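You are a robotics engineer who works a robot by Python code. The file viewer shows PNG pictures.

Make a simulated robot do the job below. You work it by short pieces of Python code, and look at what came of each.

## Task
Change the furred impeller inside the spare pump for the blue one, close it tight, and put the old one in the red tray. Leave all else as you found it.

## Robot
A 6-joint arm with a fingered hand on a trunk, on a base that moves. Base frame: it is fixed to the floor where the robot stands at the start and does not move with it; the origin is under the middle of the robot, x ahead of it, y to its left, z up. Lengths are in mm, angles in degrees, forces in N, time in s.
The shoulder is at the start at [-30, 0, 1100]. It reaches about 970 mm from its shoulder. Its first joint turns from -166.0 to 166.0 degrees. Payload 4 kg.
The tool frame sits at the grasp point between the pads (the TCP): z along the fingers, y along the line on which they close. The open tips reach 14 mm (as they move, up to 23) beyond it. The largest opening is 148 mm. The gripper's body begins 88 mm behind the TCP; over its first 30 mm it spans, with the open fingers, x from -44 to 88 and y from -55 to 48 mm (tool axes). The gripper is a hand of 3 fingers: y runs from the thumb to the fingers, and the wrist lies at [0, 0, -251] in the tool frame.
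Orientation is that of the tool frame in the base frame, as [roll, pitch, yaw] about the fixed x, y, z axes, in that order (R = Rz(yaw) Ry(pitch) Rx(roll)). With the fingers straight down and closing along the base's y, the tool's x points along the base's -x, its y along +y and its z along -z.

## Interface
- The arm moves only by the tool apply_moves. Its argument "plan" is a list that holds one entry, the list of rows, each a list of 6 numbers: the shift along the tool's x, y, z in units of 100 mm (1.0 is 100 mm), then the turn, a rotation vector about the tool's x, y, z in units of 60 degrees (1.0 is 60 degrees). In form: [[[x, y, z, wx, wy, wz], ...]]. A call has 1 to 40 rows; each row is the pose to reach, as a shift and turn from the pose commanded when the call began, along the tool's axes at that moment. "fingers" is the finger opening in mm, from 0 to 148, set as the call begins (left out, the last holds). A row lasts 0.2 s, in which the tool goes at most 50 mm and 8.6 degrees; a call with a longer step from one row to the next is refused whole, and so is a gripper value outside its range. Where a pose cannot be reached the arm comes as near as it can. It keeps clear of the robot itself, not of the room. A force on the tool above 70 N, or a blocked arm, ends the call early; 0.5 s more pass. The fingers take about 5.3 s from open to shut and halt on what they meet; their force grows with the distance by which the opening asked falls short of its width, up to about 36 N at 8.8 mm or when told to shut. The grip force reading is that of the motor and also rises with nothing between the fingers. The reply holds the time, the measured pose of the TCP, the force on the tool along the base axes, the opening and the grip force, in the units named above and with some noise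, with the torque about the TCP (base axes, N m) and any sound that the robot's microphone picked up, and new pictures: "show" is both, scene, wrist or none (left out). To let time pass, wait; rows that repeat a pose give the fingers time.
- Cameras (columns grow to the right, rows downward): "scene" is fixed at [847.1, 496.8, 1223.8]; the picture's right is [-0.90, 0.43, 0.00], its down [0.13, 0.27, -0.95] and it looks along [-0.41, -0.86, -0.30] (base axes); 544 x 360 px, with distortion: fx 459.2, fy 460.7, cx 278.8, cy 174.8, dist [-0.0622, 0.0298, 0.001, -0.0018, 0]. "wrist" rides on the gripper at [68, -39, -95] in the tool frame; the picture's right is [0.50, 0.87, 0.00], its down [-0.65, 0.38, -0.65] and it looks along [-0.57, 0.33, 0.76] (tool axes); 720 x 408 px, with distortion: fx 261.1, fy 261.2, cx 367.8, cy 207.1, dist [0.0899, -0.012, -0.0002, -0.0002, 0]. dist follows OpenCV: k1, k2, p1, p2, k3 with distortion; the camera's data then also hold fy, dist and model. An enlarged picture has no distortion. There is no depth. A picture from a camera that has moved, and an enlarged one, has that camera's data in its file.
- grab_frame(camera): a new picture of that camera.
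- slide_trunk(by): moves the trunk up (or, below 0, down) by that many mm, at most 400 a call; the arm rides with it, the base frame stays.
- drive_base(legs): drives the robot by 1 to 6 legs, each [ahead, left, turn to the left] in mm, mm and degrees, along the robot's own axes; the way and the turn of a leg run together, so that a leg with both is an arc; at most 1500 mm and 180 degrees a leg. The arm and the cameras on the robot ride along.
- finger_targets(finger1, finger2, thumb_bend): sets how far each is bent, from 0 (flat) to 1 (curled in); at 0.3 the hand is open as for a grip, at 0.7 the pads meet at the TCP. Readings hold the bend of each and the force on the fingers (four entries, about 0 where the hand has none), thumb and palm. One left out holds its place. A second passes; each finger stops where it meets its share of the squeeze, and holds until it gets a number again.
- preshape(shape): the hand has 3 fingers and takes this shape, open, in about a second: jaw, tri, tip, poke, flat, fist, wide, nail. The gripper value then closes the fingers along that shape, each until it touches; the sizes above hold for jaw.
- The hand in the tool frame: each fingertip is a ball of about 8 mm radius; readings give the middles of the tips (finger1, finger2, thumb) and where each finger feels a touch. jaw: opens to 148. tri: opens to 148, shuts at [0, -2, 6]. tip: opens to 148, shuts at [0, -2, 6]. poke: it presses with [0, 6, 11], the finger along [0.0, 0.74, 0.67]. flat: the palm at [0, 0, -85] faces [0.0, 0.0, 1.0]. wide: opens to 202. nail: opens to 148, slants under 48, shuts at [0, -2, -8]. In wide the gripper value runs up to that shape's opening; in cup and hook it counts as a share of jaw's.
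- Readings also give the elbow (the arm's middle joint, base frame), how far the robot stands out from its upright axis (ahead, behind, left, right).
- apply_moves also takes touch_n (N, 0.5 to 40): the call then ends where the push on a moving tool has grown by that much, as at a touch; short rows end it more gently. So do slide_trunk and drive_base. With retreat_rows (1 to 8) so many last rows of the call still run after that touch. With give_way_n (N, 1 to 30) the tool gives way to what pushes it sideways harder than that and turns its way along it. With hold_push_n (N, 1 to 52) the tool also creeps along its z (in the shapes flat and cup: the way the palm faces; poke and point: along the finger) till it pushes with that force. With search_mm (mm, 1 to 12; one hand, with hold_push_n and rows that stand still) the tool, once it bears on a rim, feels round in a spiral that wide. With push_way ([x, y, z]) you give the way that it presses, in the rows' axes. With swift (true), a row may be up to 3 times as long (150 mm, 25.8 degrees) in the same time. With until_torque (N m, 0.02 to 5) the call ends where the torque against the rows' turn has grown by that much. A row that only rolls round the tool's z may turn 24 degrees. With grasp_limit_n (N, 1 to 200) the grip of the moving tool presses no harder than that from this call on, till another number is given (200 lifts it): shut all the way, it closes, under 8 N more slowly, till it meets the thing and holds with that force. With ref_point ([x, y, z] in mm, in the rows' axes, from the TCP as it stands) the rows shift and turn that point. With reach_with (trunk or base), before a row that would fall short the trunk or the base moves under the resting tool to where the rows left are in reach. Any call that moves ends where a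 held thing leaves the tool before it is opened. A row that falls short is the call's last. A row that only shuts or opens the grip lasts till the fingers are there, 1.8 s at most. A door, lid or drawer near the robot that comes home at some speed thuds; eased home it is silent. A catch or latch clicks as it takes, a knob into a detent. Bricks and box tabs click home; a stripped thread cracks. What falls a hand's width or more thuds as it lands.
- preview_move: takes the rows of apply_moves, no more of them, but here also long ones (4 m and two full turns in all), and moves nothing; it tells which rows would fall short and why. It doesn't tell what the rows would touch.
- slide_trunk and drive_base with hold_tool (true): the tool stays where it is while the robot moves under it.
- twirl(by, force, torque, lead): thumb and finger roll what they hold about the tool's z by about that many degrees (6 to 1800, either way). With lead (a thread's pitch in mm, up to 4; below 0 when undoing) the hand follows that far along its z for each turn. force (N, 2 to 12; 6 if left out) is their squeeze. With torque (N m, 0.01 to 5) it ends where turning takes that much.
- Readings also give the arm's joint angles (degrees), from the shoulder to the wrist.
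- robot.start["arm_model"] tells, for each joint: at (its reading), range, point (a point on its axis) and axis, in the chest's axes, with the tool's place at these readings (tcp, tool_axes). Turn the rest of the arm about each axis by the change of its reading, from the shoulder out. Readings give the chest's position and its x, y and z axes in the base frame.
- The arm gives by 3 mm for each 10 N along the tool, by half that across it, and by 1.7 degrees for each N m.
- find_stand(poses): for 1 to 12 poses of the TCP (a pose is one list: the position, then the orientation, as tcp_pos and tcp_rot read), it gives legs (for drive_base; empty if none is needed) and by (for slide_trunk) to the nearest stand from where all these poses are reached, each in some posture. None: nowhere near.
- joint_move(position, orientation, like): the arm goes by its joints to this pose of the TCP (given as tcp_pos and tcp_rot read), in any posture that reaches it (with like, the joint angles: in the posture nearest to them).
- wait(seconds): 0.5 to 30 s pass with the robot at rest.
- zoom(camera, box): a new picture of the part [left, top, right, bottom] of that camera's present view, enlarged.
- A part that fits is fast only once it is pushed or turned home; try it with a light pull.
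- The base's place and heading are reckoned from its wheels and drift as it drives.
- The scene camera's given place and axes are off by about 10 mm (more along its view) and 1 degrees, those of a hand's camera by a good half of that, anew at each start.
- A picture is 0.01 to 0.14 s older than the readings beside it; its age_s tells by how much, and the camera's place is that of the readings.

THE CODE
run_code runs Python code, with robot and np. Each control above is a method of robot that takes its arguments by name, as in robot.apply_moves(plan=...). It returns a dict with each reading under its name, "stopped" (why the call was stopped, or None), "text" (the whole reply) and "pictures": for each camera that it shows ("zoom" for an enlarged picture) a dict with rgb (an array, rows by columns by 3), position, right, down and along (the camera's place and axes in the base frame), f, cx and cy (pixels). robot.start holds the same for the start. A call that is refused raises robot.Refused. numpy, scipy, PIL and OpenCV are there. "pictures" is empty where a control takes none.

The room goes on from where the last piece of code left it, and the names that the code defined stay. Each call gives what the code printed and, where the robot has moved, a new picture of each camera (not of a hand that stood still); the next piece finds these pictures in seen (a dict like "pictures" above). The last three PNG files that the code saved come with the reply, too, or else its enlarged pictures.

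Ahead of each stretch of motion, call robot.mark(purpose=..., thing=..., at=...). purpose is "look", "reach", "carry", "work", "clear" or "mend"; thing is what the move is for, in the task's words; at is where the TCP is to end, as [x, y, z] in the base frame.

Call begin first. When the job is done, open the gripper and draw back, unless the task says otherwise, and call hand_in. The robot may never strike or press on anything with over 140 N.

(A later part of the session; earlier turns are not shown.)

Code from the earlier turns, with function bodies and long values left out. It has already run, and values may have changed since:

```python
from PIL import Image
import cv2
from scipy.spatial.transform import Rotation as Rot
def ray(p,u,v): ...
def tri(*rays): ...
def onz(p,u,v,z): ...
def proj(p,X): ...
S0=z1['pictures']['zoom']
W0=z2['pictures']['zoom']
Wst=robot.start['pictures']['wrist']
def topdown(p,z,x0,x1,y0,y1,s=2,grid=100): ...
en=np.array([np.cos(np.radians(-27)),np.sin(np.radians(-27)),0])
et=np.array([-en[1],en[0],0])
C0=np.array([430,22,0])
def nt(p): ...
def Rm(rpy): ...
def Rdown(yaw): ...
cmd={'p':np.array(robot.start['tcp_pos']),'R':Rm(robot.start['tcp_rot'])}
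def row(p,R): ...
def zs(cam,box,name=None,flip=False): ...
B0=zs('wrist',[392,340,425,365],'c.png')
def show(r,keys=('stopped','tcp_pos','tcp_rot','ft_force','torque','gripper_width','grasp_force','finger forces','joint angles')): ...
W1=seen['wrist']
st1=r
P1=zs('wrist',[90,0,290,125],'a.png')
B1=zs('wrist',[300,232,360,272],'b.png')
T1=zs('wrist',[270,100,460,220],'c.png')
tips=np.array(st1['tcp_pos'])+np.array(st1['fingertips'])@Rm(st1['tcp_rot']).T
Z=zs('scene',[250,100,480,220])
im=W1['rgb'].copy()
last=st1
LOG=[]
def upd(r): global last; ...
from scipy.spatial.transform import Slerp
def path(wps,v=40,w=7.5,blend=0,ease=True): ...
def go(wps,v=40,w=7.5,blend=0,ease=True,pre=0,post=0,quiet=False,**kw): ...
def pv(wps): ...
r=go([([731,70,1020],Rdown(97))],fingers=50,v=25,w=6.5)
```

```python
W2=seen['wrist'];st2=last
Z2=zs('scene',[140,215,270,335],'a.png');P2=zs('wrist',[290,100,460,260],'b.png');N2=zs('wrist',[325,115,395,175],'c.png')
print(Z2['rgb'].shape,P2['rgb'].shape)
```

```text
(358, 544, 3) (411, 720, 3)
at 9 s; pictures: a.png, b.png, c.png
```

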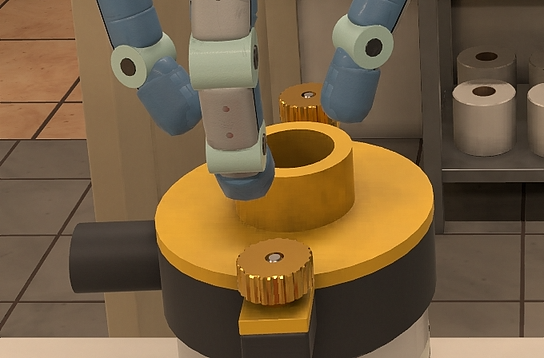

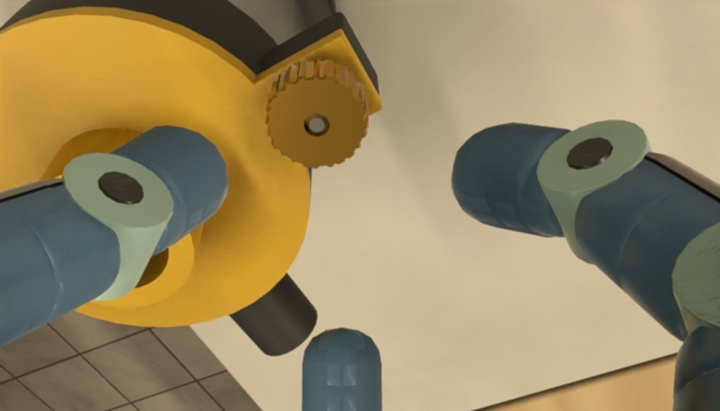

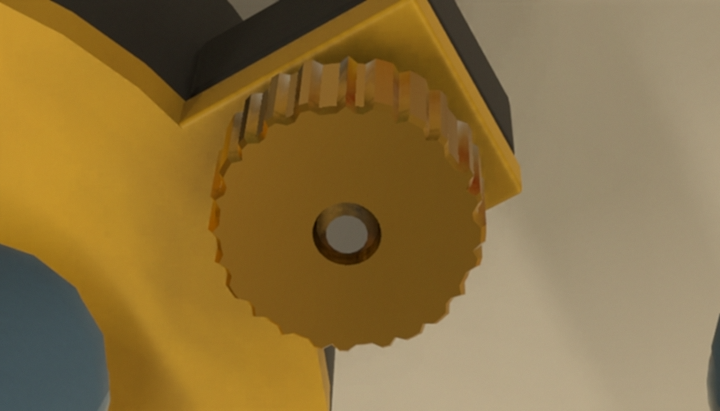

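```python
from scipy.optimize import least_squares
def cam_apply(p,d,drift=None):
    A=np.stack([p['right'],p['down'],p['along']],1).astype(float)
    U,_,Vt=np.linalg.svd(A);A=U@Vt
    o=np.array(p['position'],float)+A@d[:3]
    A=A@Rot.from_rotvec(d[3:6],degrees=True).as_matrix()
    if drift is not None:
        Rz=Rot.from_euler('z',drift[2],degrees=True).as_matrix()
        o=o+np.array([drift[0],drift[1],0]);A=Rz@A
    q=dict(p);q.update(position=o,right=A[:,0],down=A[:,1],along=A[:,2]);return q
def tipsof(st): return np.array(st['tcp_pos'])+np.array(st['fingertips'])@Rm(st['tcp_rot']).T
OBS=[]  # (kind,pic,name or xyz,u,v,sigma mm)
def ob(kind,p,name,u,v,s=0.4): OBS.append((kind,p,name,u,v,s))
ob('s',S0,'nutA',261,201.5);ob('w0',B0,'nutA',406,116,1);ob('w',P1,'nutA',441,341,.6);ob('w',N2,'nutA',347,233.5)
ob('s',S0,'inlet',277.5,103);ob('w0',W0,'inlet',288,281,1);ob('w',P1,'inlet',191,135,.8)
ob('w0',B0,'blue',370,315,1.5);ob('w',B1,'blue',334,311,1)
ob('w0',B0,'blueb',355,155,2);ob('w',B1,'blueb',350,196,2)
ob('w0',W0,'tr1',523,257,2);ob('w',T1,'tr1',538,304,2);ob('w0',W0,'tr2',403,285,2);ob('w',T1,'tr2',327,396,2)
ob('s',Z2,'tab1',239,320.5);ob('w',N2,'tab1',520,192)
ob('s',Z2,'tab2',308,318.5);ob('w',P2,'tab2',341,36);ob('w',P1,'tab2',521,336,.7)
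ob('w',N2,'tab3',181,125);ob('w',P1,'tab3',448,264,.7)
t=tipsof(st2)
ob('w',P2,t[0],499,177,1.2);ob('w',P2,t[1],342.5,364,0.8);ob('w',P2,t[2],181,173,1.2)
ob('s',Z2,t[0],246,177,1.2);ob('s',Z2,t[1],178,112,1.2);ob('s',Z2,t[2],345,101,1.2)
t=tipsof(st1)
ob('s',Z,t[0],452,196,1.2);ob('s',Z,t[1],75,262,1.2)
CAL={'w':np.zeros(6),'s':np.zeros(6)};PT={}
def ba(verbose=True):
    names=sorted({o[2] for o in OBS if isinstance(o[2],str)})
    pre=[]
    for k,p,n,u,v,s in OBS:
        q=cam_apply(p,np.zeros(6));o,d=ray(q,u,v);A=np.stack([q['right'],q['down'],q['along']],1)
        pre.append((k,o,A,A.T@d,n,s))
    x0=np.r_[np.zeros(15),np.concatenate([tri(*[ray(o[1],o[3],o[4]) for o in OBS if isinstance(o[2],str) and o[2]==n])[0] for n in names])]
    def f(x,det=False):
        res=[];Rw=Rot.from_rotvec(x[3:6],degrees=True).as_matrix();Rs=Rot.from_rotvec(x[9:12],degrees=True).as_matrix();Rz=Rot.from_euler('z',x[14],degrees=True).as_matrix()
        for k,o,A,dc,n,s in pre:
            if k=='s': oo=o+A@x[6:9];d=A@Rs@dc
            else: oo=o+A@x[0:3];d=A@Rw@dc
            if k=='w0': oo=oo+[x[12],x[13],0];d=Rz@d
            X=x[15+3*names.index(n):][:3] if isinstance(n,str) else n
            e=np.cross(X-oo,d);res+=list(e/s)
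            if det and np.linalg.norm(e)>1.2*s: print(' res',k,n,round(np.linalg.norm(e),2))
        res+=list(x[0:3]/[3.5,3.5,5])+list(x[3:6]/0.45)+list(x[6:9]/[7,7,12])+list(x[9:12]/0.8)+list(x[12:15]/[6,6,0.5])
        return np.array(res)
    s=least_squares(f,x0);x=s.x;sd=np.sqrt(np.diag(np.linalg.inv(s.jac.T@s.jac)))
    CAL['w']=x[:6];CAL['s']=x[6:12]
    for i,n in enumerate(names): PT[n]=x[15+3*i:18+3*i]
    if verbose:
        f(x,True)
        with np.printoptions(precision=2): print('w',x[:6],sd[:6],'\ns',x[6:12],sd[6:12],'\ndrift',x[12:15])
        for i,n in enumerate(names): print(n,PT[n],sd[15+3*i:18+3*i])
ba()
cw=lambda p:cam_apply(p,CAL['w']);cs=lambda p:cam_apply(p,CAL['s'])
zA=PT['nutA'][2]
print('nutB',onz(cs(S0),291,58,zA),'nut dia',np.linalg.norm(onz(cw(N2),209,228,zA)-onz(cw(N2),486,235,zA)))
```

```text
res s [ 743.8   99.  1014.2] 1.58
 res s [ 749.5   44.1 1013.4] 1.52
w [-0.56 -1.11 -6.38  0.45 -0.21  0.1 ] [0.94 0.8  1.24 0.2  0.29 0.21] 
s [ 0.13 -2.27 18.53  1.26  0.39  1.55] [2.6  2.64 2.65 0.37 0.34 0.29] 
drift [ 0.3   2.76 -0.06]
blue [1050.9  305.8  840.2] [4.7 3.  4.1]
blueb [1050.3  305.7  806.4] [6.1 4.  4.9]
inlet [698.7   1.7 968. ] [0.7 1.1 1.3]
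nutA [726.6  64.4 960.1] [0.5 0.8 1.2]
tab1 [742.7  71.9 944. ] [0.6 0.9 1.2]
tab2 [721.3  81.6 943.9] [0.5 0.7 1.2]
tab3 [710.7  57.1 944.1] [0.8 1.2 2.9]
tr1 [775.8 361.9 836.4] [3.8 3.9 4.4]
tr2 [891.  295.  836.4] [4.5 3.4 4.4]
nutB [672.8 -57.  960.1] nut dia 26.34827841949926
at 9 s; pictures: none, as the robot has not moved
```

```python
robot.mark(purpose='reach',thing='near nut of the pump cover',at=[726.6,64.4,961])
r=go([([726.6,64.4,990],Rdown(97)),([726.6,64.4,961],Rdown(97))],fingers=42,v=10,touch_n=5)
W3=None;st3=last
Z3=zs('scene',[160,265,255,335],'a.png');N3=zs('wrist',[290,140,450,260],'b.png')
print(last['fingertips'])
```

```text
{'stopped': None, 'tcp_pos': [725.9, 63.9, 961.7], 'tcp_rot': [-179.7, 0.2, 96.8], 'ft_force': [-0.3, -0.9, -0.4], 'torque': [0.01, -0.02, 0.02], 'gripper_width': 41.4, 'grasp_force': 0.1, 'finger forces': [0.0, 0.0, 0.1, 0.0, 0.0, 0.0], 'joint angles': [48.8, 34.1, 0.0, 81.9, 7.4, 58.4, -59.3]}
[[25.2, 14.1, 6.6], [-24.6, 13.7, 6.3], [0.0, -29.1, 6.3]]
at 12 s; pictures: scene, wrist, a.png, b.png
```

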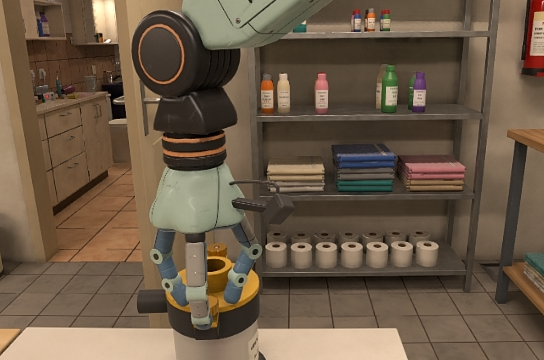

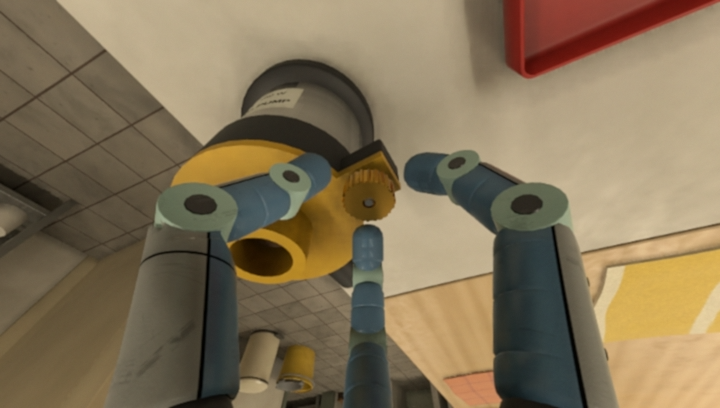

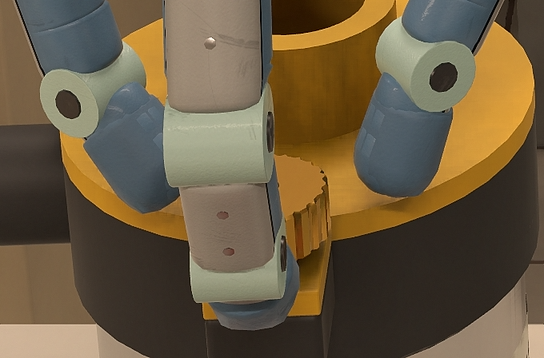

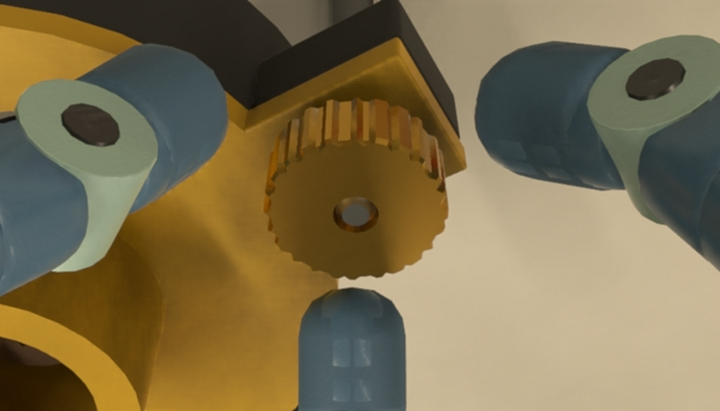

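```python
ob('w',N3,'nutA',356,214);ob('w',N3,'tab1',465,166);ob('w',N3,'tab2',396,46);ob('w',N3,'tab3',244,129)
ba()
def intool(X,st=None):
    st=st or last
    return Rm(st['tcp_rot']).T@(np.array(X)-np.array(st['tcp_pos']))
print(intool(PT['nutA']))
```

```text
res w tab2 0.63
 res w [ 749.5   44.1 1013.4] 1.18
 res s [ 743.8   99.  1014.2] 1.92
 res s [ 749.5   44.1 1013.4] 2.07
 res w tab2 0.82
w [-0.22 -0.06 -6.31  0.71 -0.32  0.17] [0.75 0.64 1.15 0.16 0.25 0.2 ] 
s [ 0.31 -3.04 16.97  1.13  0.36  1.53] [2.59 2.6  2.59 0.36 0.34 0.29] 
drift [ 1.81  4.04 -0.04]
blue [1053.7  305.5  836. ] [4.6 2.9 3.7]
blueb [1052.7  305.2  802.1] [6.  3.9 4.6]
inlet [698.8   0.7 966.8] [0.7 1.1 1.2]
nutA [726.9  63.6 958.9] [0.5 0.7 1. ]
tab1 [743.1  71.4 942.8] [0.5 0.8 1.1]
tab2 [721.3  81.2 942.4] [0.5 0.6 1.1]
tab3 [710.7  56.3 942.9] [0.7 1.  2. ]
tr1 [777.4 362.3 833. ] [3.7 3.8 4.3]
tr2 [892.9 295.  832.6] [4.4 3.3 4.2]
[-0.4  1.   2.8]
at 12 s; pictures: none, as the robot has not moved
```

```python
robot.mark(purpose='work',thing='near nut of the pump cover',at=[726.6,64,972])
r=upd(robot.twirl(by=-360,force=8,lead=-1.0));print(r['text'])
Z4=zs('scene',[160,265,255,335],'a.png');N4=zs('wrist',[290,140,450,260],'b.png')
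```

```text
time_s: 40.3
tcp_pos: [725.9, 63.4, 962.0]
tcp_rot: [179.8, 0.3, 96.9]
ft_force: [-0.2, -0.2, -0.1]
mean force: [-0.27, 0.03, 0.09]
torque: [0.0, 0.0, -0.03]
gripper_width: 29.4
grasp_force: 0.1
shape: tip
bend: [0.61, 0.62, 0.62]
finger forces: [0.0, 0.0, 0.0, 0.0, 0.0, 0.0]
fingertips: [[21.1, 11.3, 5.7], [-19.5, 12.1, 6.5], [0.4, -23.8, 5.9]]
joint angles: [48.9, 34.0, 0.0, 82.1, 7.7, 58.0, -59.7]
elbow: [531.9, 314.0, 1362.4]
trunk travel left (down, up): [-251.0, 65.0]
robot x, y, heading: [363.5, 491.9, 0.2]
stands out: [422.0, 292.0, 334.0, 486.0]
chest position: [302.0, 493.7, 1104.3]
chest axes: [[0.9882, -0.0026, -0.1531], [0.0026, 1.0, 0.0], [0.1531, -0.0004, 0.9882]]
fingers rolled: -360.0
strokes: 4
at 40 s; pictures: scene, wrist, a.png, b.png
```

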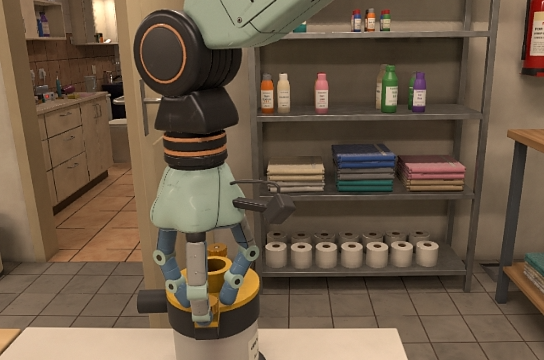

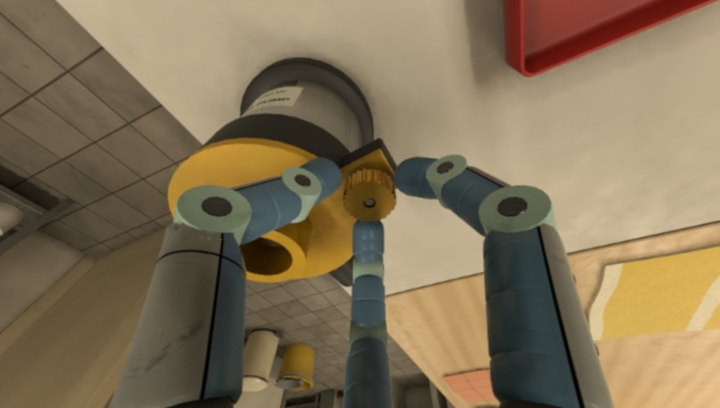

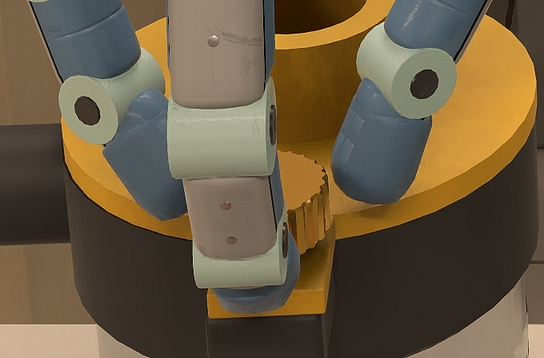

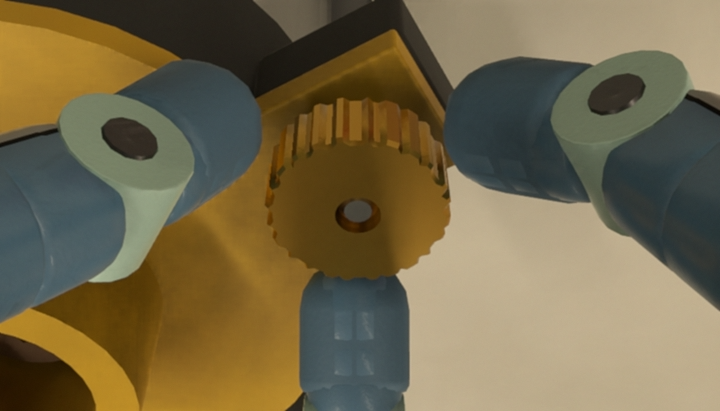

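```python
def onaxis(p,u,v,xy):
    o,d=ray(p,u,v);t=((np.array(xy[:2])-o[:2])@d[:2])/(d[:2]@d[:2]);return o+t*d
print(onaxis(cw(N4),357.5,215.5,PT['nutA']),onaxis(cw(N4),356,211,PT['nutA']),onaxis(cw(N3),356,214,PT['nutA']),onaxis(cw(N3),355.5,214,PT['nutA']))
r=upd(robot.twirl(by=-1080,force=6,lead=-1.0));print(r['text'])
Z5=zs('scene',[160,265,255,335],'a.png');N5=zs('wrist',[290,140,450,260],'b.png')
```

```text
[726.4  63.2 960.7] [726.2  63.1 959.7] [726.8  63.6 959.1] [726.8  63.5 959.1]
time_s: 101.7
tcp_pos: [728.0, 62.8, 963.6]
tcp_rot: [-179.6, 0.3, -172.7]
ft_force: [-0.9, -0.6, 0.0]
mean force: [-0.03, 0.03, -0.2]
torque: [-0.01, -0.03, -0.04]
gripper_width: 29.5
grasp_force: 0.0
shape: tip
bend: [0.62, 0.62, 0.62]
finger forces: [0.0, 0.1, 0.0, 0.0, 0.1, 0.1]
fingertips: [[18.3, 10.7, 5.1], [-18.8, 11.1, 6.0], [-0.5, -22.4, 5.7]]
joint angles: [48.9, 34.0, 0.0, 81.7, 7.8, 58.3, -150.2]
elbow: [531.9, 314.0, 1362.4]
trunk travel left (down, up): [-251.0, 66.0]
robot x, y, heading: [363.5, 491.9, 0.1]
stands out: [423.0, 292.0, 334.0, 499.0]
chest position: [302.0, 493.7, 1104.3]
chest axes: [[0.9882, -0.0026, -0.1532], [0.0026, 1.0, 0.0], [0.1532, -0.0004, 0.9882]]
fingers rolled: -990.0
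strokes: 7
at 102 s; pictures: scene, wrist, a.png, b.png
```

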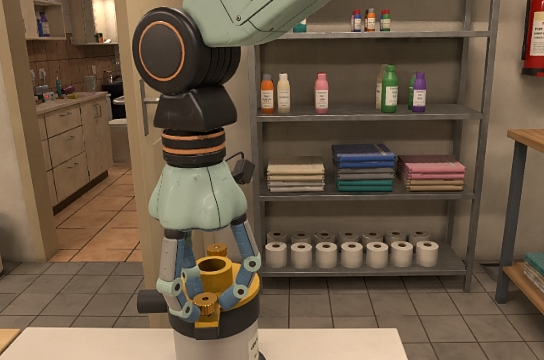

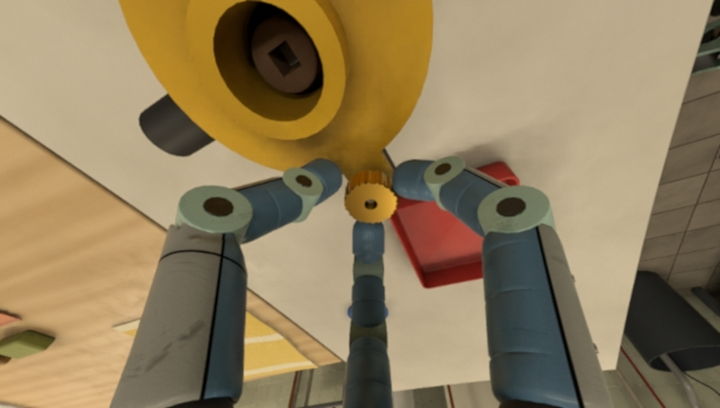

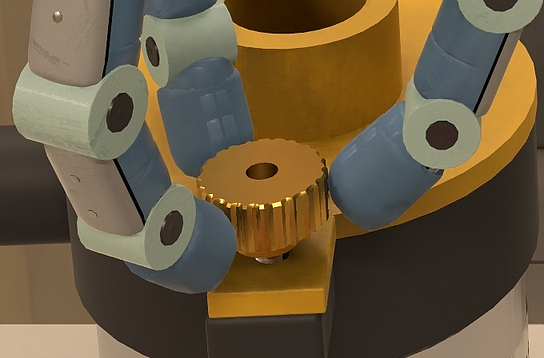

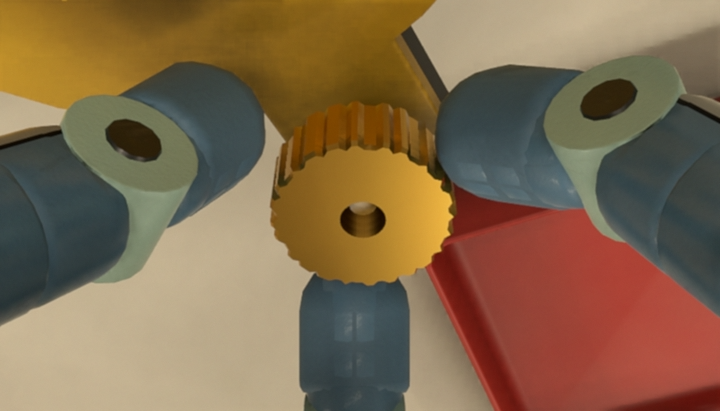

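```python
print(r['stopped'],[k for k in r])
print('now',onaxis(cw(N5),363,219.5,PT['nutA']),onaxis(cs(Z5),262,171,PT['nutA']),tri(ray(cw(N5),363,219.5),ray(cs(Z5),262,171)))
H5=zs('wrist',[195,0,365,150],'a.png')
H5b=zs('wrist',[250,20,320,95],'b.png')
Z5b=zs('scene',[185,285,230,330],'c.png')
```

```text
None ['stopped', 'text', 'time_s', 'tcp_pos', 'tcp_rot', 'ft_force', 'mean force', 'torque', 'gripper_width', 'grasp_force', 'shape', 'bend', 'finger forces', 'fingertips', 'joint angles', 'elbow', 'trunk travel left (down, up)', 'robot x, y, heading', 'stands out', 'chest position', 'chest axes', 'fingers rolled', 'strokes', 'pictures']
now [726.8  63.8 963.7] [726.6  63.7 962.5] (array([727. ,  64.3, 963. ]), [0.2, 0.2])
at 102 s; pictures: a.png, b.png, c.png
```

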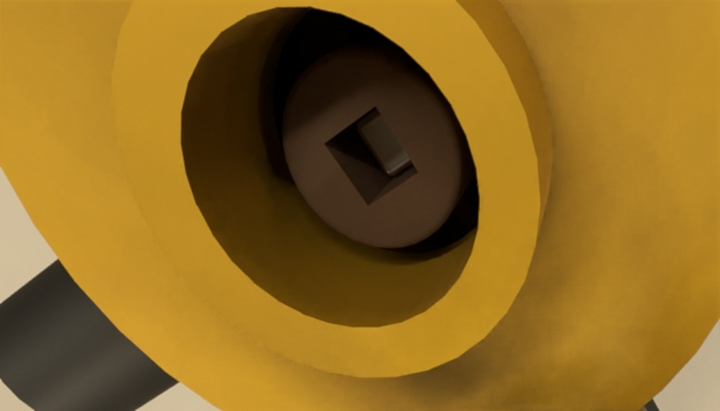

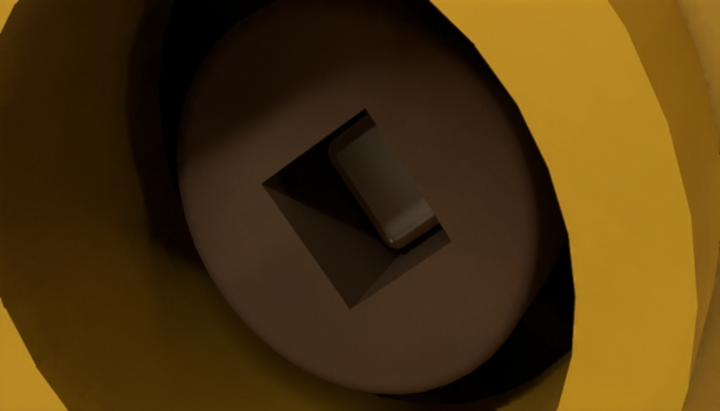

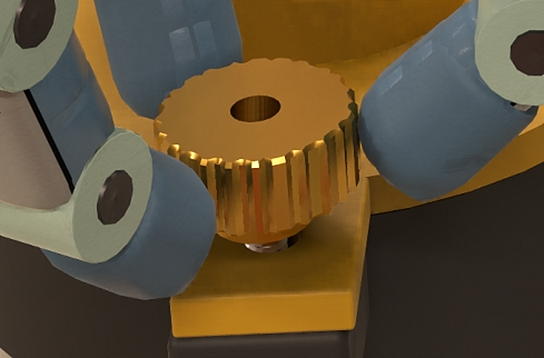

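```python
def tw(**kw):
    r=upd(robot.twirl(**kw))
    skip=('joint angles','elbow','trunk travel','robot x','stands out','chest','shape','bend')
    print('stopped:',r['stopped'],' | '.join(l for l in r['text'].split('\n') if not l.startswith(skip)));return r
r=tw(by=-1800,force=6,lead=-1.0)
Z6=zs('scene',[160,260,255,330],'a.png');N6=zs('wrist',[290,140,450,260],'b.png')
```

```text
stopped: it has come off its thread and is still held time_s: 127.3 | tcp_pos: [726.6, 64.3, 968.4] | tcp_rot: [-179.6, 0.3, -172.7] | ft_force: [0.5, 0.4, -0.7] | torque: [-0.01, -0.01, -0.01] | gripper_width: 20.9 | grasp_force: 6.1 | finger forces: [5.8, 6.5, 0.0, 0.0, 6.2, 0.1] | fingertips: [[16.0, 8.7, 5.5], [-16.3, 9.2, 5.9], [-0.8, -19.1, 6.1]] | touch: [[10.6, 6.8, 6.9], [-11.4, 6.9, 6.3], [-1.9, -12.9, 5.6]] | fingers rolled: -360.0 | strokes: 3 | stopped: it has come off its thread and is still held
at 127 s; pictures: scene, wrist, a.png, b.png
```

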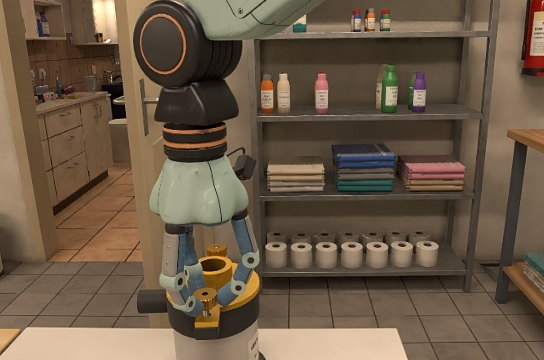

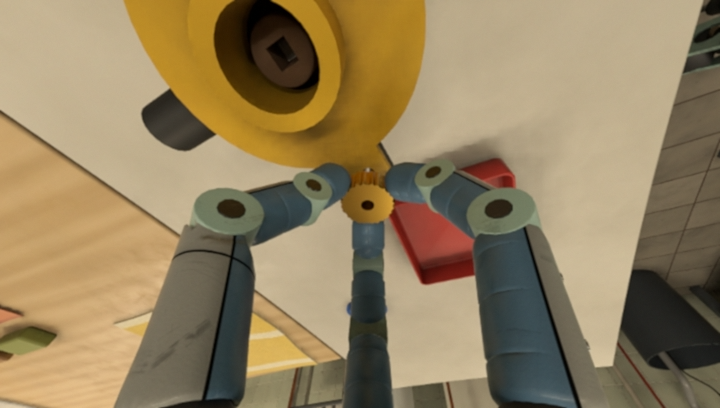

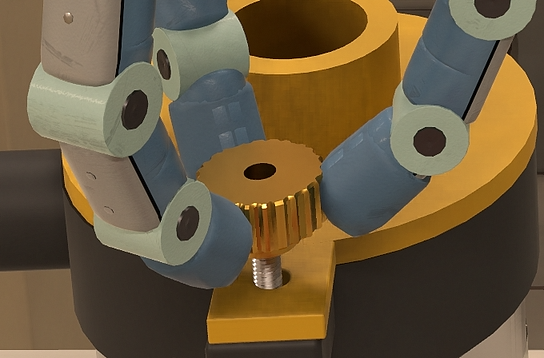

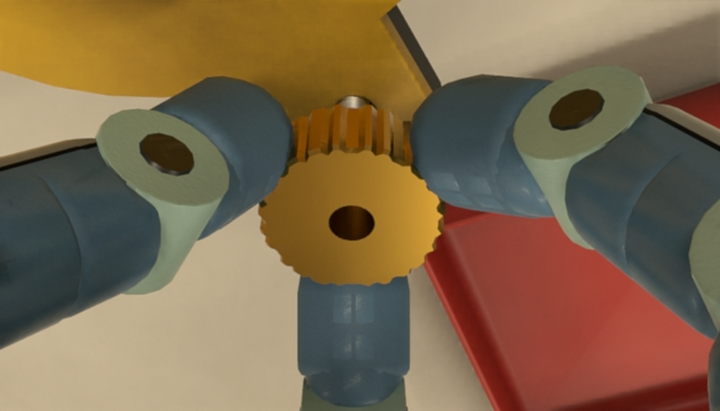

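```python
nutA_held=tri(ray(cw(N6),351.5,222.5),ray(cs(Z6),260,171));print(nutA_held,intool(nutA_held[0]));stA=last
im=topdown(cw(W1),802,400,1150,-150,650,1)
def ntp(n,t,z=0): return C0+en*n+et*t+[0,0,z]
for (n,t),rad in [((105,195),63),((80,335),13),((80,395),13)]:
    p=ntp(n,t);print(p);cv2.circle(im,(int(650-p[1]),int(1150-p[0])),rad,(0,0,255),1)
Image.fromarray(im).save('a.png')
pv([([726.6,64.3,1000],Rdown(187)),(ntp(80,395,900),Rdown(150)),(ntp(80,395,818),Rdown(150))])
```

```text
(array([727. ,  64.5, 969.1]), [0.2, 0.2]) [-0.5  0.1 -0.7]
[612.1 148.1   0. ]
[653.4 284.2   0. ]
[680.6 337.6   0. ]
every row is in reach
at 127 s; pictures: scene, wrist, a.png
```

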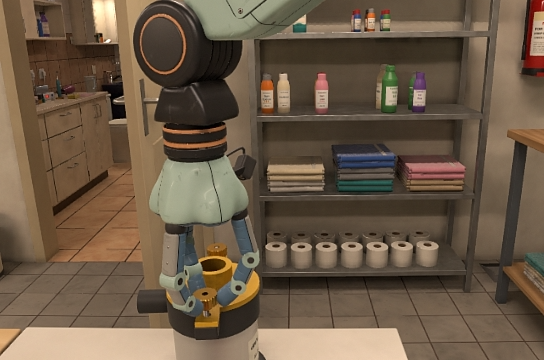

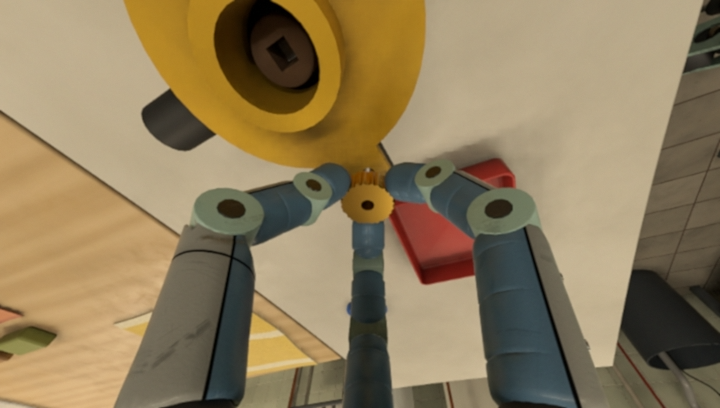

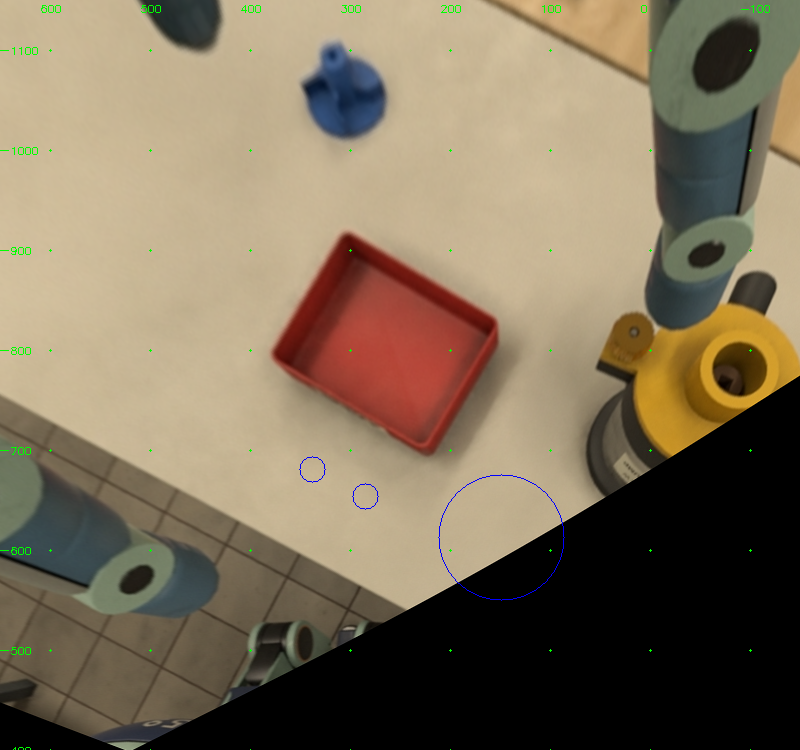

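```python
spotA=np.array([678,340,817.])
robot.mark(purpose='carry',thing='near nut of the pump cover',at=list(spotA))
p=cmd['p'].copy()
rows=path([(p+[0,0,14],None)],v=7,ease=False)
sv=dict(cmd)
def chain(*segs):
    """segs: (wps,kwargs); rows relative to the present pose"""
    p0,R0=cmd['p'].copy(),cmd['R'].copy();poses=[]
    for wps,kw in segs:
        for rw in path(wps,**kw):
            poses.append((cmd['p']+cmd['R']@np.array(rw[:3])*100,cmd['R']@Rot.from_rotvec(np.array(rw[3:])*60,degrees=True).as_matrix()))
        cmd['p'],cmd['R']=poses[-1]
    cmd['p'],cmd['R']=p0,R0
    return [row(p,R) for p,R in poses]
def run(rows,**kw):
    r=upd(robot.apply_moves(plan=[rows],**kw));show(r)
    for l in r['text'].split('\n'):
        if 'sound' in l or 'heard' in l: print(l)
    return r
rows=chain(([(p+[0,0,14],None)],dict(v=7,ease=False)),([(p+[0,0,40],None),([700,200,985],Rdown(185)),([678,340,900],Rdown(183)),([678,340,832],Rdown(183))],dict(v=35,blend=1.0)))
print(len(rows));r=run(rows)
N7=zs('wrist',[290,140,450,260],'b.png')
```

```text
16
{'stopped': 'stopped in row 9: the held thing left the tool; the commanded pose is now the measured one', 'tcp_pos': [697.0, 198.0, 981.7], 'tcp_rot': [-179.7, 0.1, -174.6], 'ft_force': [0.4, 0.0, -0.4], 'torque': [-0.02, -0.02, 0.02], 'gripper_width': 9.0, 'grasp_force': 0.0, 'finger forces': [0.0, 0.0, 0.1, 0.0, 0.0, 0.0], 'joint angles': [40.7, 16.4, 0.0, 107.5, 7.5, 49.3, -140.8]}
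heard: thud
at 130 s; pictures: scene, wrist, b.png
```

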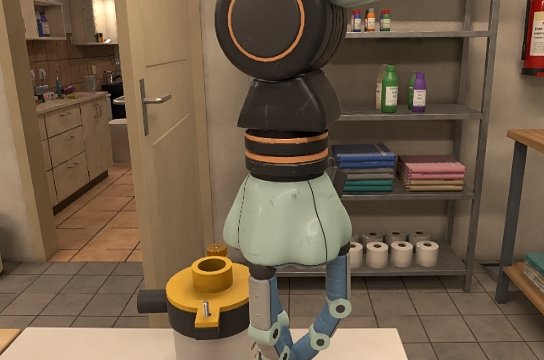

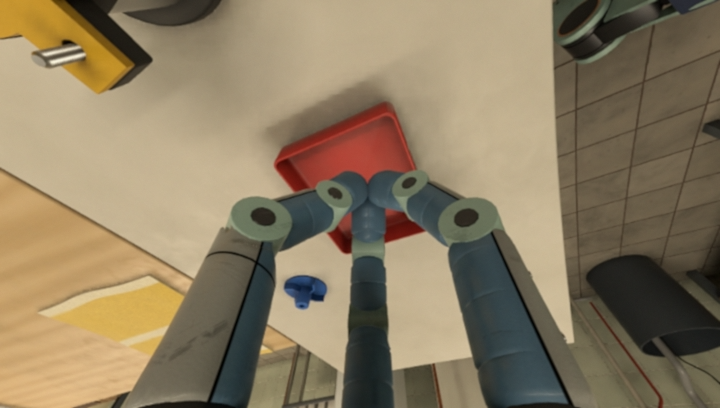

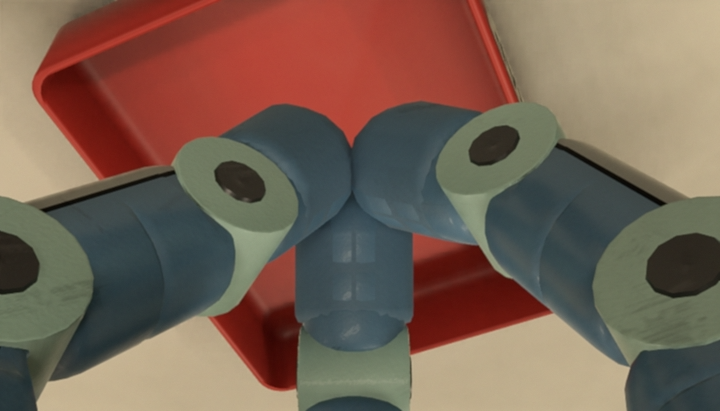

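```python
print(r['text'])
g=robot.grab_frame(camera='wrist');W7=g['pictures']['wrist'];print(g['text'])
def mosaic(cam,nx=2,ny=2,name='m.png'):
    Wd,H=(720,408) if cam=='wrist' else (544,360)
    rows_=[]
    for j in range(ny):
        rows_.append(np.hstack([zs(cam,[Wd*i/nx,H*j/ny,Wd*(i+1)/nx,H*(j+1)/ny])['rgb'] for i in range(nx)]))
    Image.fromarray(np.vstack(rows_)).save(name)
mosaic('wrist',name='a.png');mosaic('scene',name='b.png')
```

```text
time_s: 129.3
tcp_pos: [697.0, 198.0, 981.7]
tcp_rot: [-179.7, 0.1, -174.6]
ft_force: [0.4, 0.0, -0.4]
torque: [-0.02, -0.02, 0.02]
gripper_width: 9.0
grasp_force: 0.0
shape: tip
bend: [0.69, 0.7, 0.67]
finger forces: [0.0, 0.0, 0.1, 0.0, 0.0, 0.0]
fingertips: [[9.4, 4.6, 4.5], [-8.1, 4.8, 5.1], [-0.4, -12.0, 5.4]]
joint angles: [40.7, 16.4, 0.0, 107.5, 7.5, 49.3, -140.8]
elbow: [490.3, 401.4, 1425.4]
joints allow a turn about the tool's z of: [310.0, -30.0]
trunk travel left (down, up): [-251.0, 65.0]
robot x, y, heading: [363.5, 491.9, 0.1]
stands out: [395.0, 292.0, 334.0, 361.0]
chest position: [302.0, 494.1, 1104.3]
chest axes: [[0.9882, -0.0027, -0.1531], [0.0027, 1.0, -0.0003], [0.1531, -0.0001, 0.9882]]
heard: thud
stopped in row 9: the held thing left the tool; the commanded pose is now the measured one
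taken
at 130 s; pictures: a.png, b.png
```

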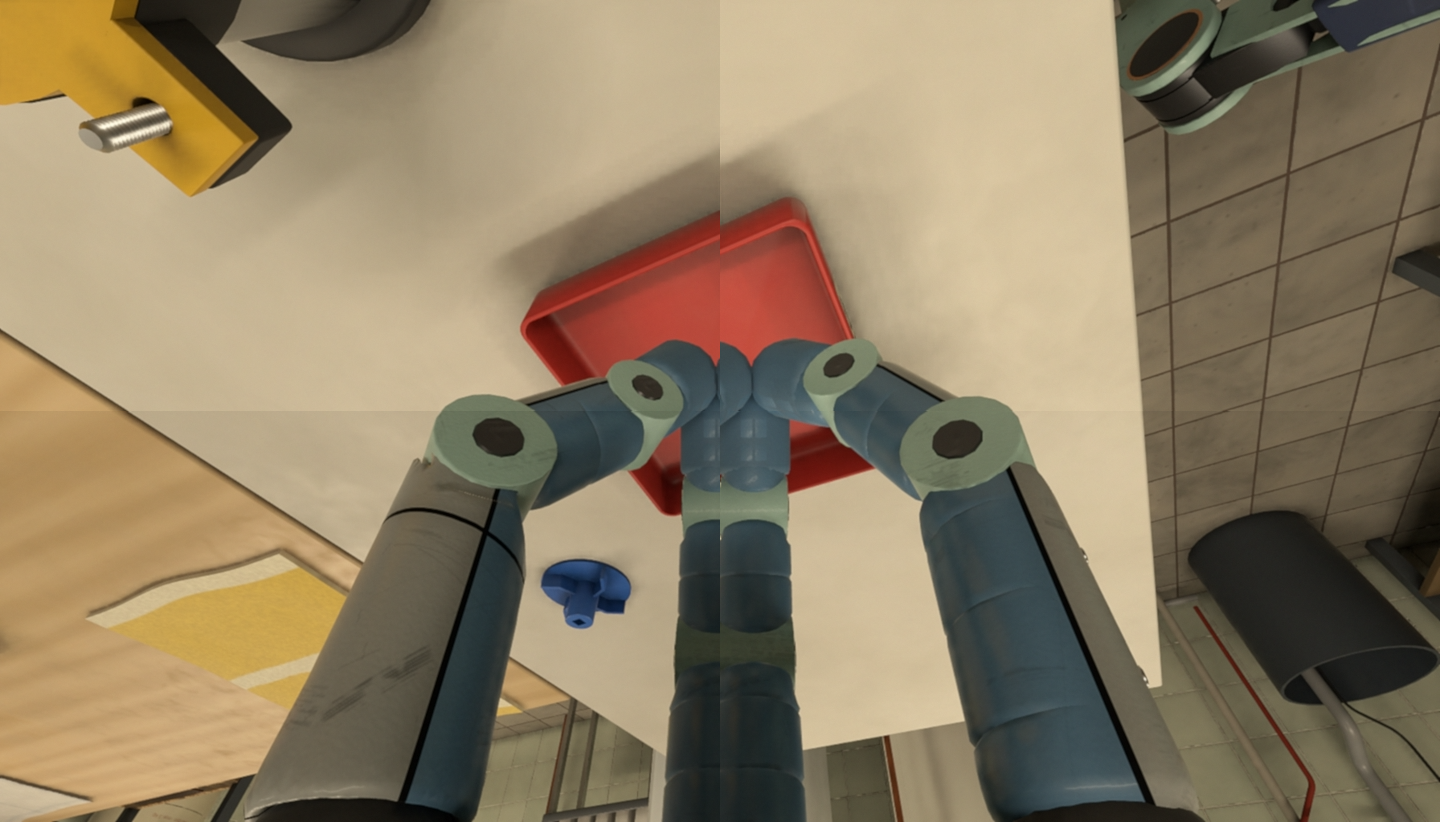

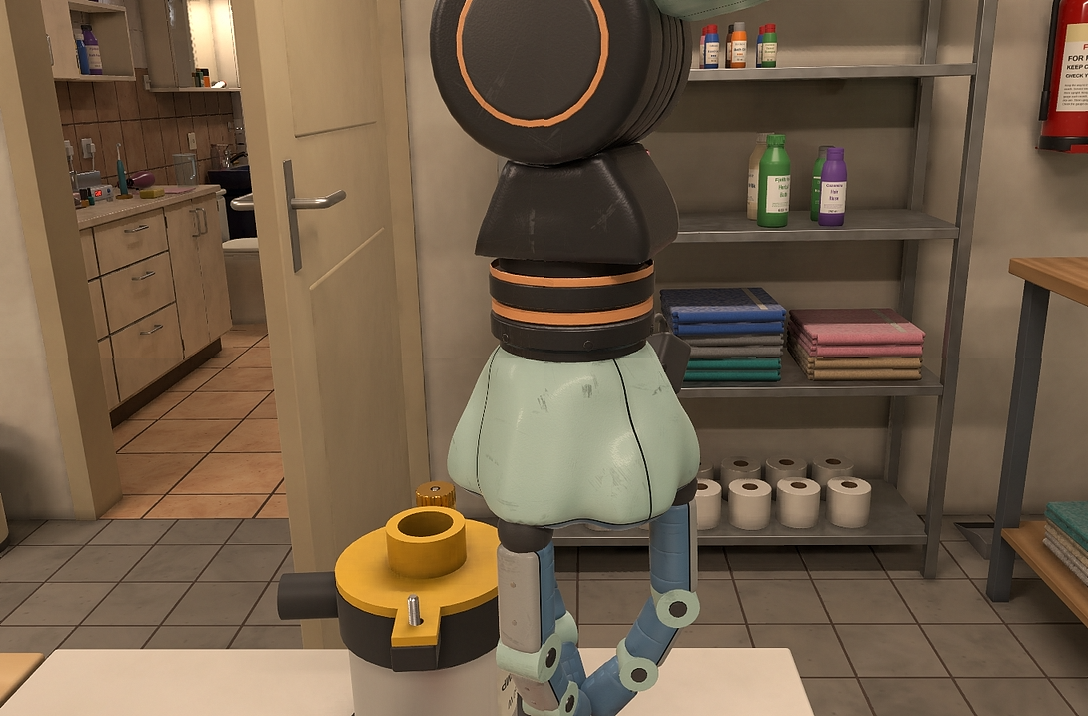

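```python
ST7=zs('wrist',[20,10,170,105]);B7=zs('wrist',[275,268,335,315]);T7=zs('wrist',[260,90,440,260])
robot.mark(purpose='mend',thing='dropped nut',at=[690,200,1130])
r=go([([690,200,1130],Rdown(125))],fingers=60,v=30)
mosaic('wrist',name='a.png')
```

```text
{'stopped': None, 'tcp_pos': [689.1, 199.6, 1130.4], 'tcp_rot': [-180.0, 0.2, 125.2], 'ft_force': [0.5, 0.8, -0.5], 'torque': [0.03, 0.02, 0.0], 'gripper_width': 60.7, 'grasp_force': 0.1, 'finger forces': [0.0, 0.0, 0.0, 0.0, 0.1, 0.0], 'joint angles': [43.2, 6.7, 0.0, 95.4, 6.4, 71.5, -80.2]}
at 132 s; pictures: scene, wrist, a.png
```

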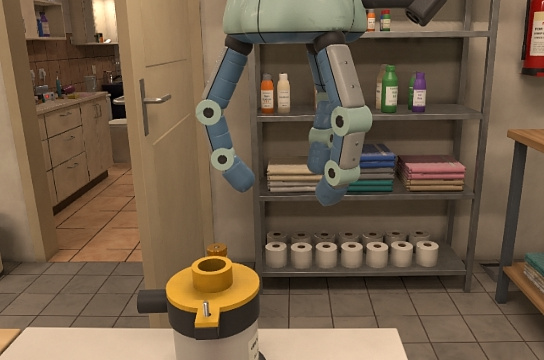

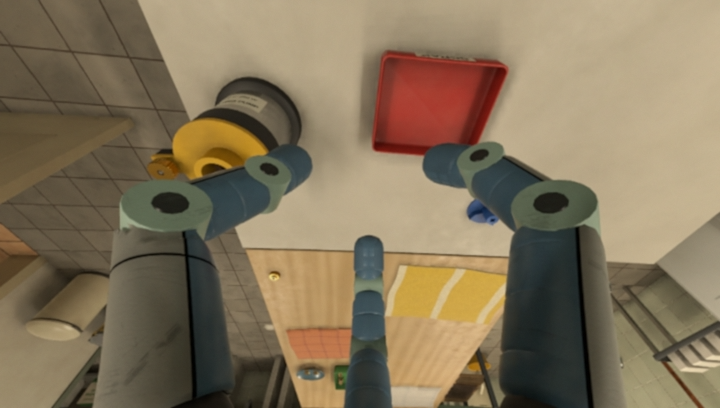

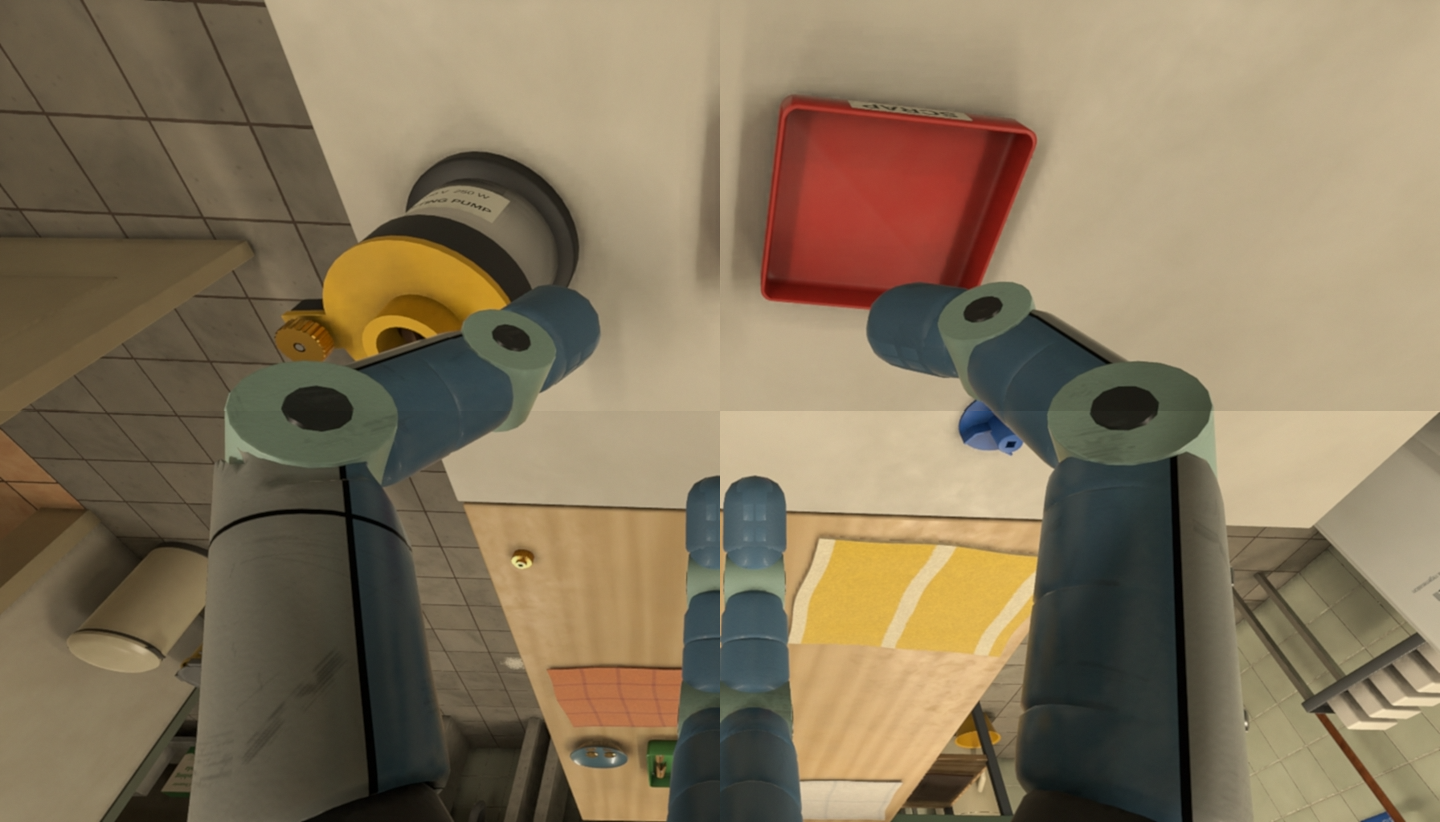

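```python
W8=seen['wrist'];st8=last
L8=zs('wrist',[262,266,286,286],'a.png');L8b=zs('wrist',[225,235,345,315],'b.png');NB8=zs('wrist',[140,145,190,185],'c.png')
print(onz(cw(W8),274,276,810),nt(onz(cw(W8),274,276,810)))
```

```text
[1048.3 -244.   810. ] (672, 44)
at 132 s; pictures: a.png, b.png, c.png
```

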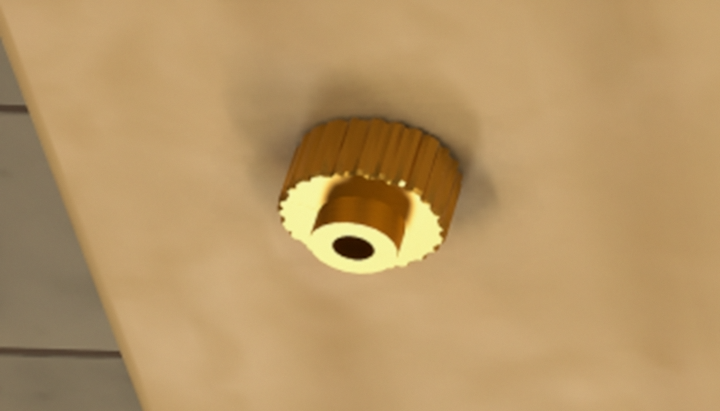

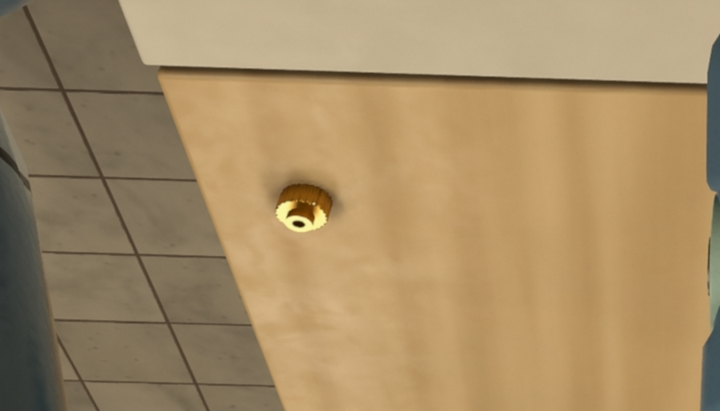

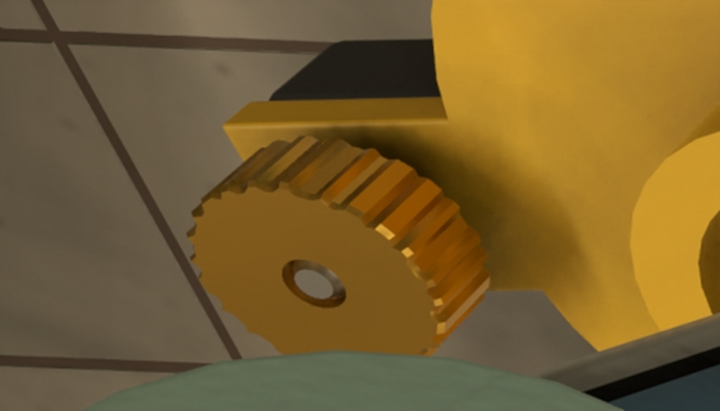

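```python
ob('w',NB8,'nutB',314,283,.5);ob('s',S0,'nutB',291.5,58)
ob('w',N5,'a5',363,219.5);ob('s',Z5,'a5',262,171);ob('w',N6,'a6',351.5,222.5);ob('s',Z6,'a6',260,171)
Image.fromarray(ST7['rgb']).save('a.png');Image.fromarray(B7['rgb']).save('b.png')
B8=zs('wrist',[462,195,508,230],'c.png')
ba()
```

```text
res w tab2 0.62
 res w [ 749.5   44.1 1013.4] 1.21
 res s [ 743.8   99.  1014.2] 2.0
 res s [ 749.5   44.1 1013.4] 2.46
 res w tab2 0.81
w [ 0.06  0.04 -6.04  0.72 -0.4   0.2 ] [0.59 0.62 1.14 0.16 0.24 0.19] 
s [ 1.55 -1.82 16.41  1.31  0.16  1.43] [2.42 2.35 2.55 0.32 0.31 0.27] 
drift [2.41 4.44 0.01]
a5 [727.1  64.3 963.1] [0.5 0.5 0.8]
a6 [727.2  64.6 969.2] [0.5 0.5 0.7]
blue [1053.9  304.9  835.8] [4.5 2.8 3.7]
blueb [1053.   304.5  802. ] [6.  3.8 4.6]
inlet [699.1   0.4 966.9] [0.6 1.  1.2]
nutA [727.1  63.5 958.8] [0.4 0.7 1. ]
nutB [672.1 -62.6 957.3] [0.8 2.8 2.2]
tab1 [743.2  71.2 942.7] [0.5 0.7 1.1]
tab2 [721.4  81.1 942.5] [0.4 0.6 1. ]
tab3 [710.8  56.2 942.7] [0.6 1.  2. ]
tr1 [778.  362.1 832.5] [3.6 3.8 4.2]
tr2 [893.4 294.6 832.4] [4.4 3.3 4.2]
at 132 s; pictures: a.png, b.png, c.png
```

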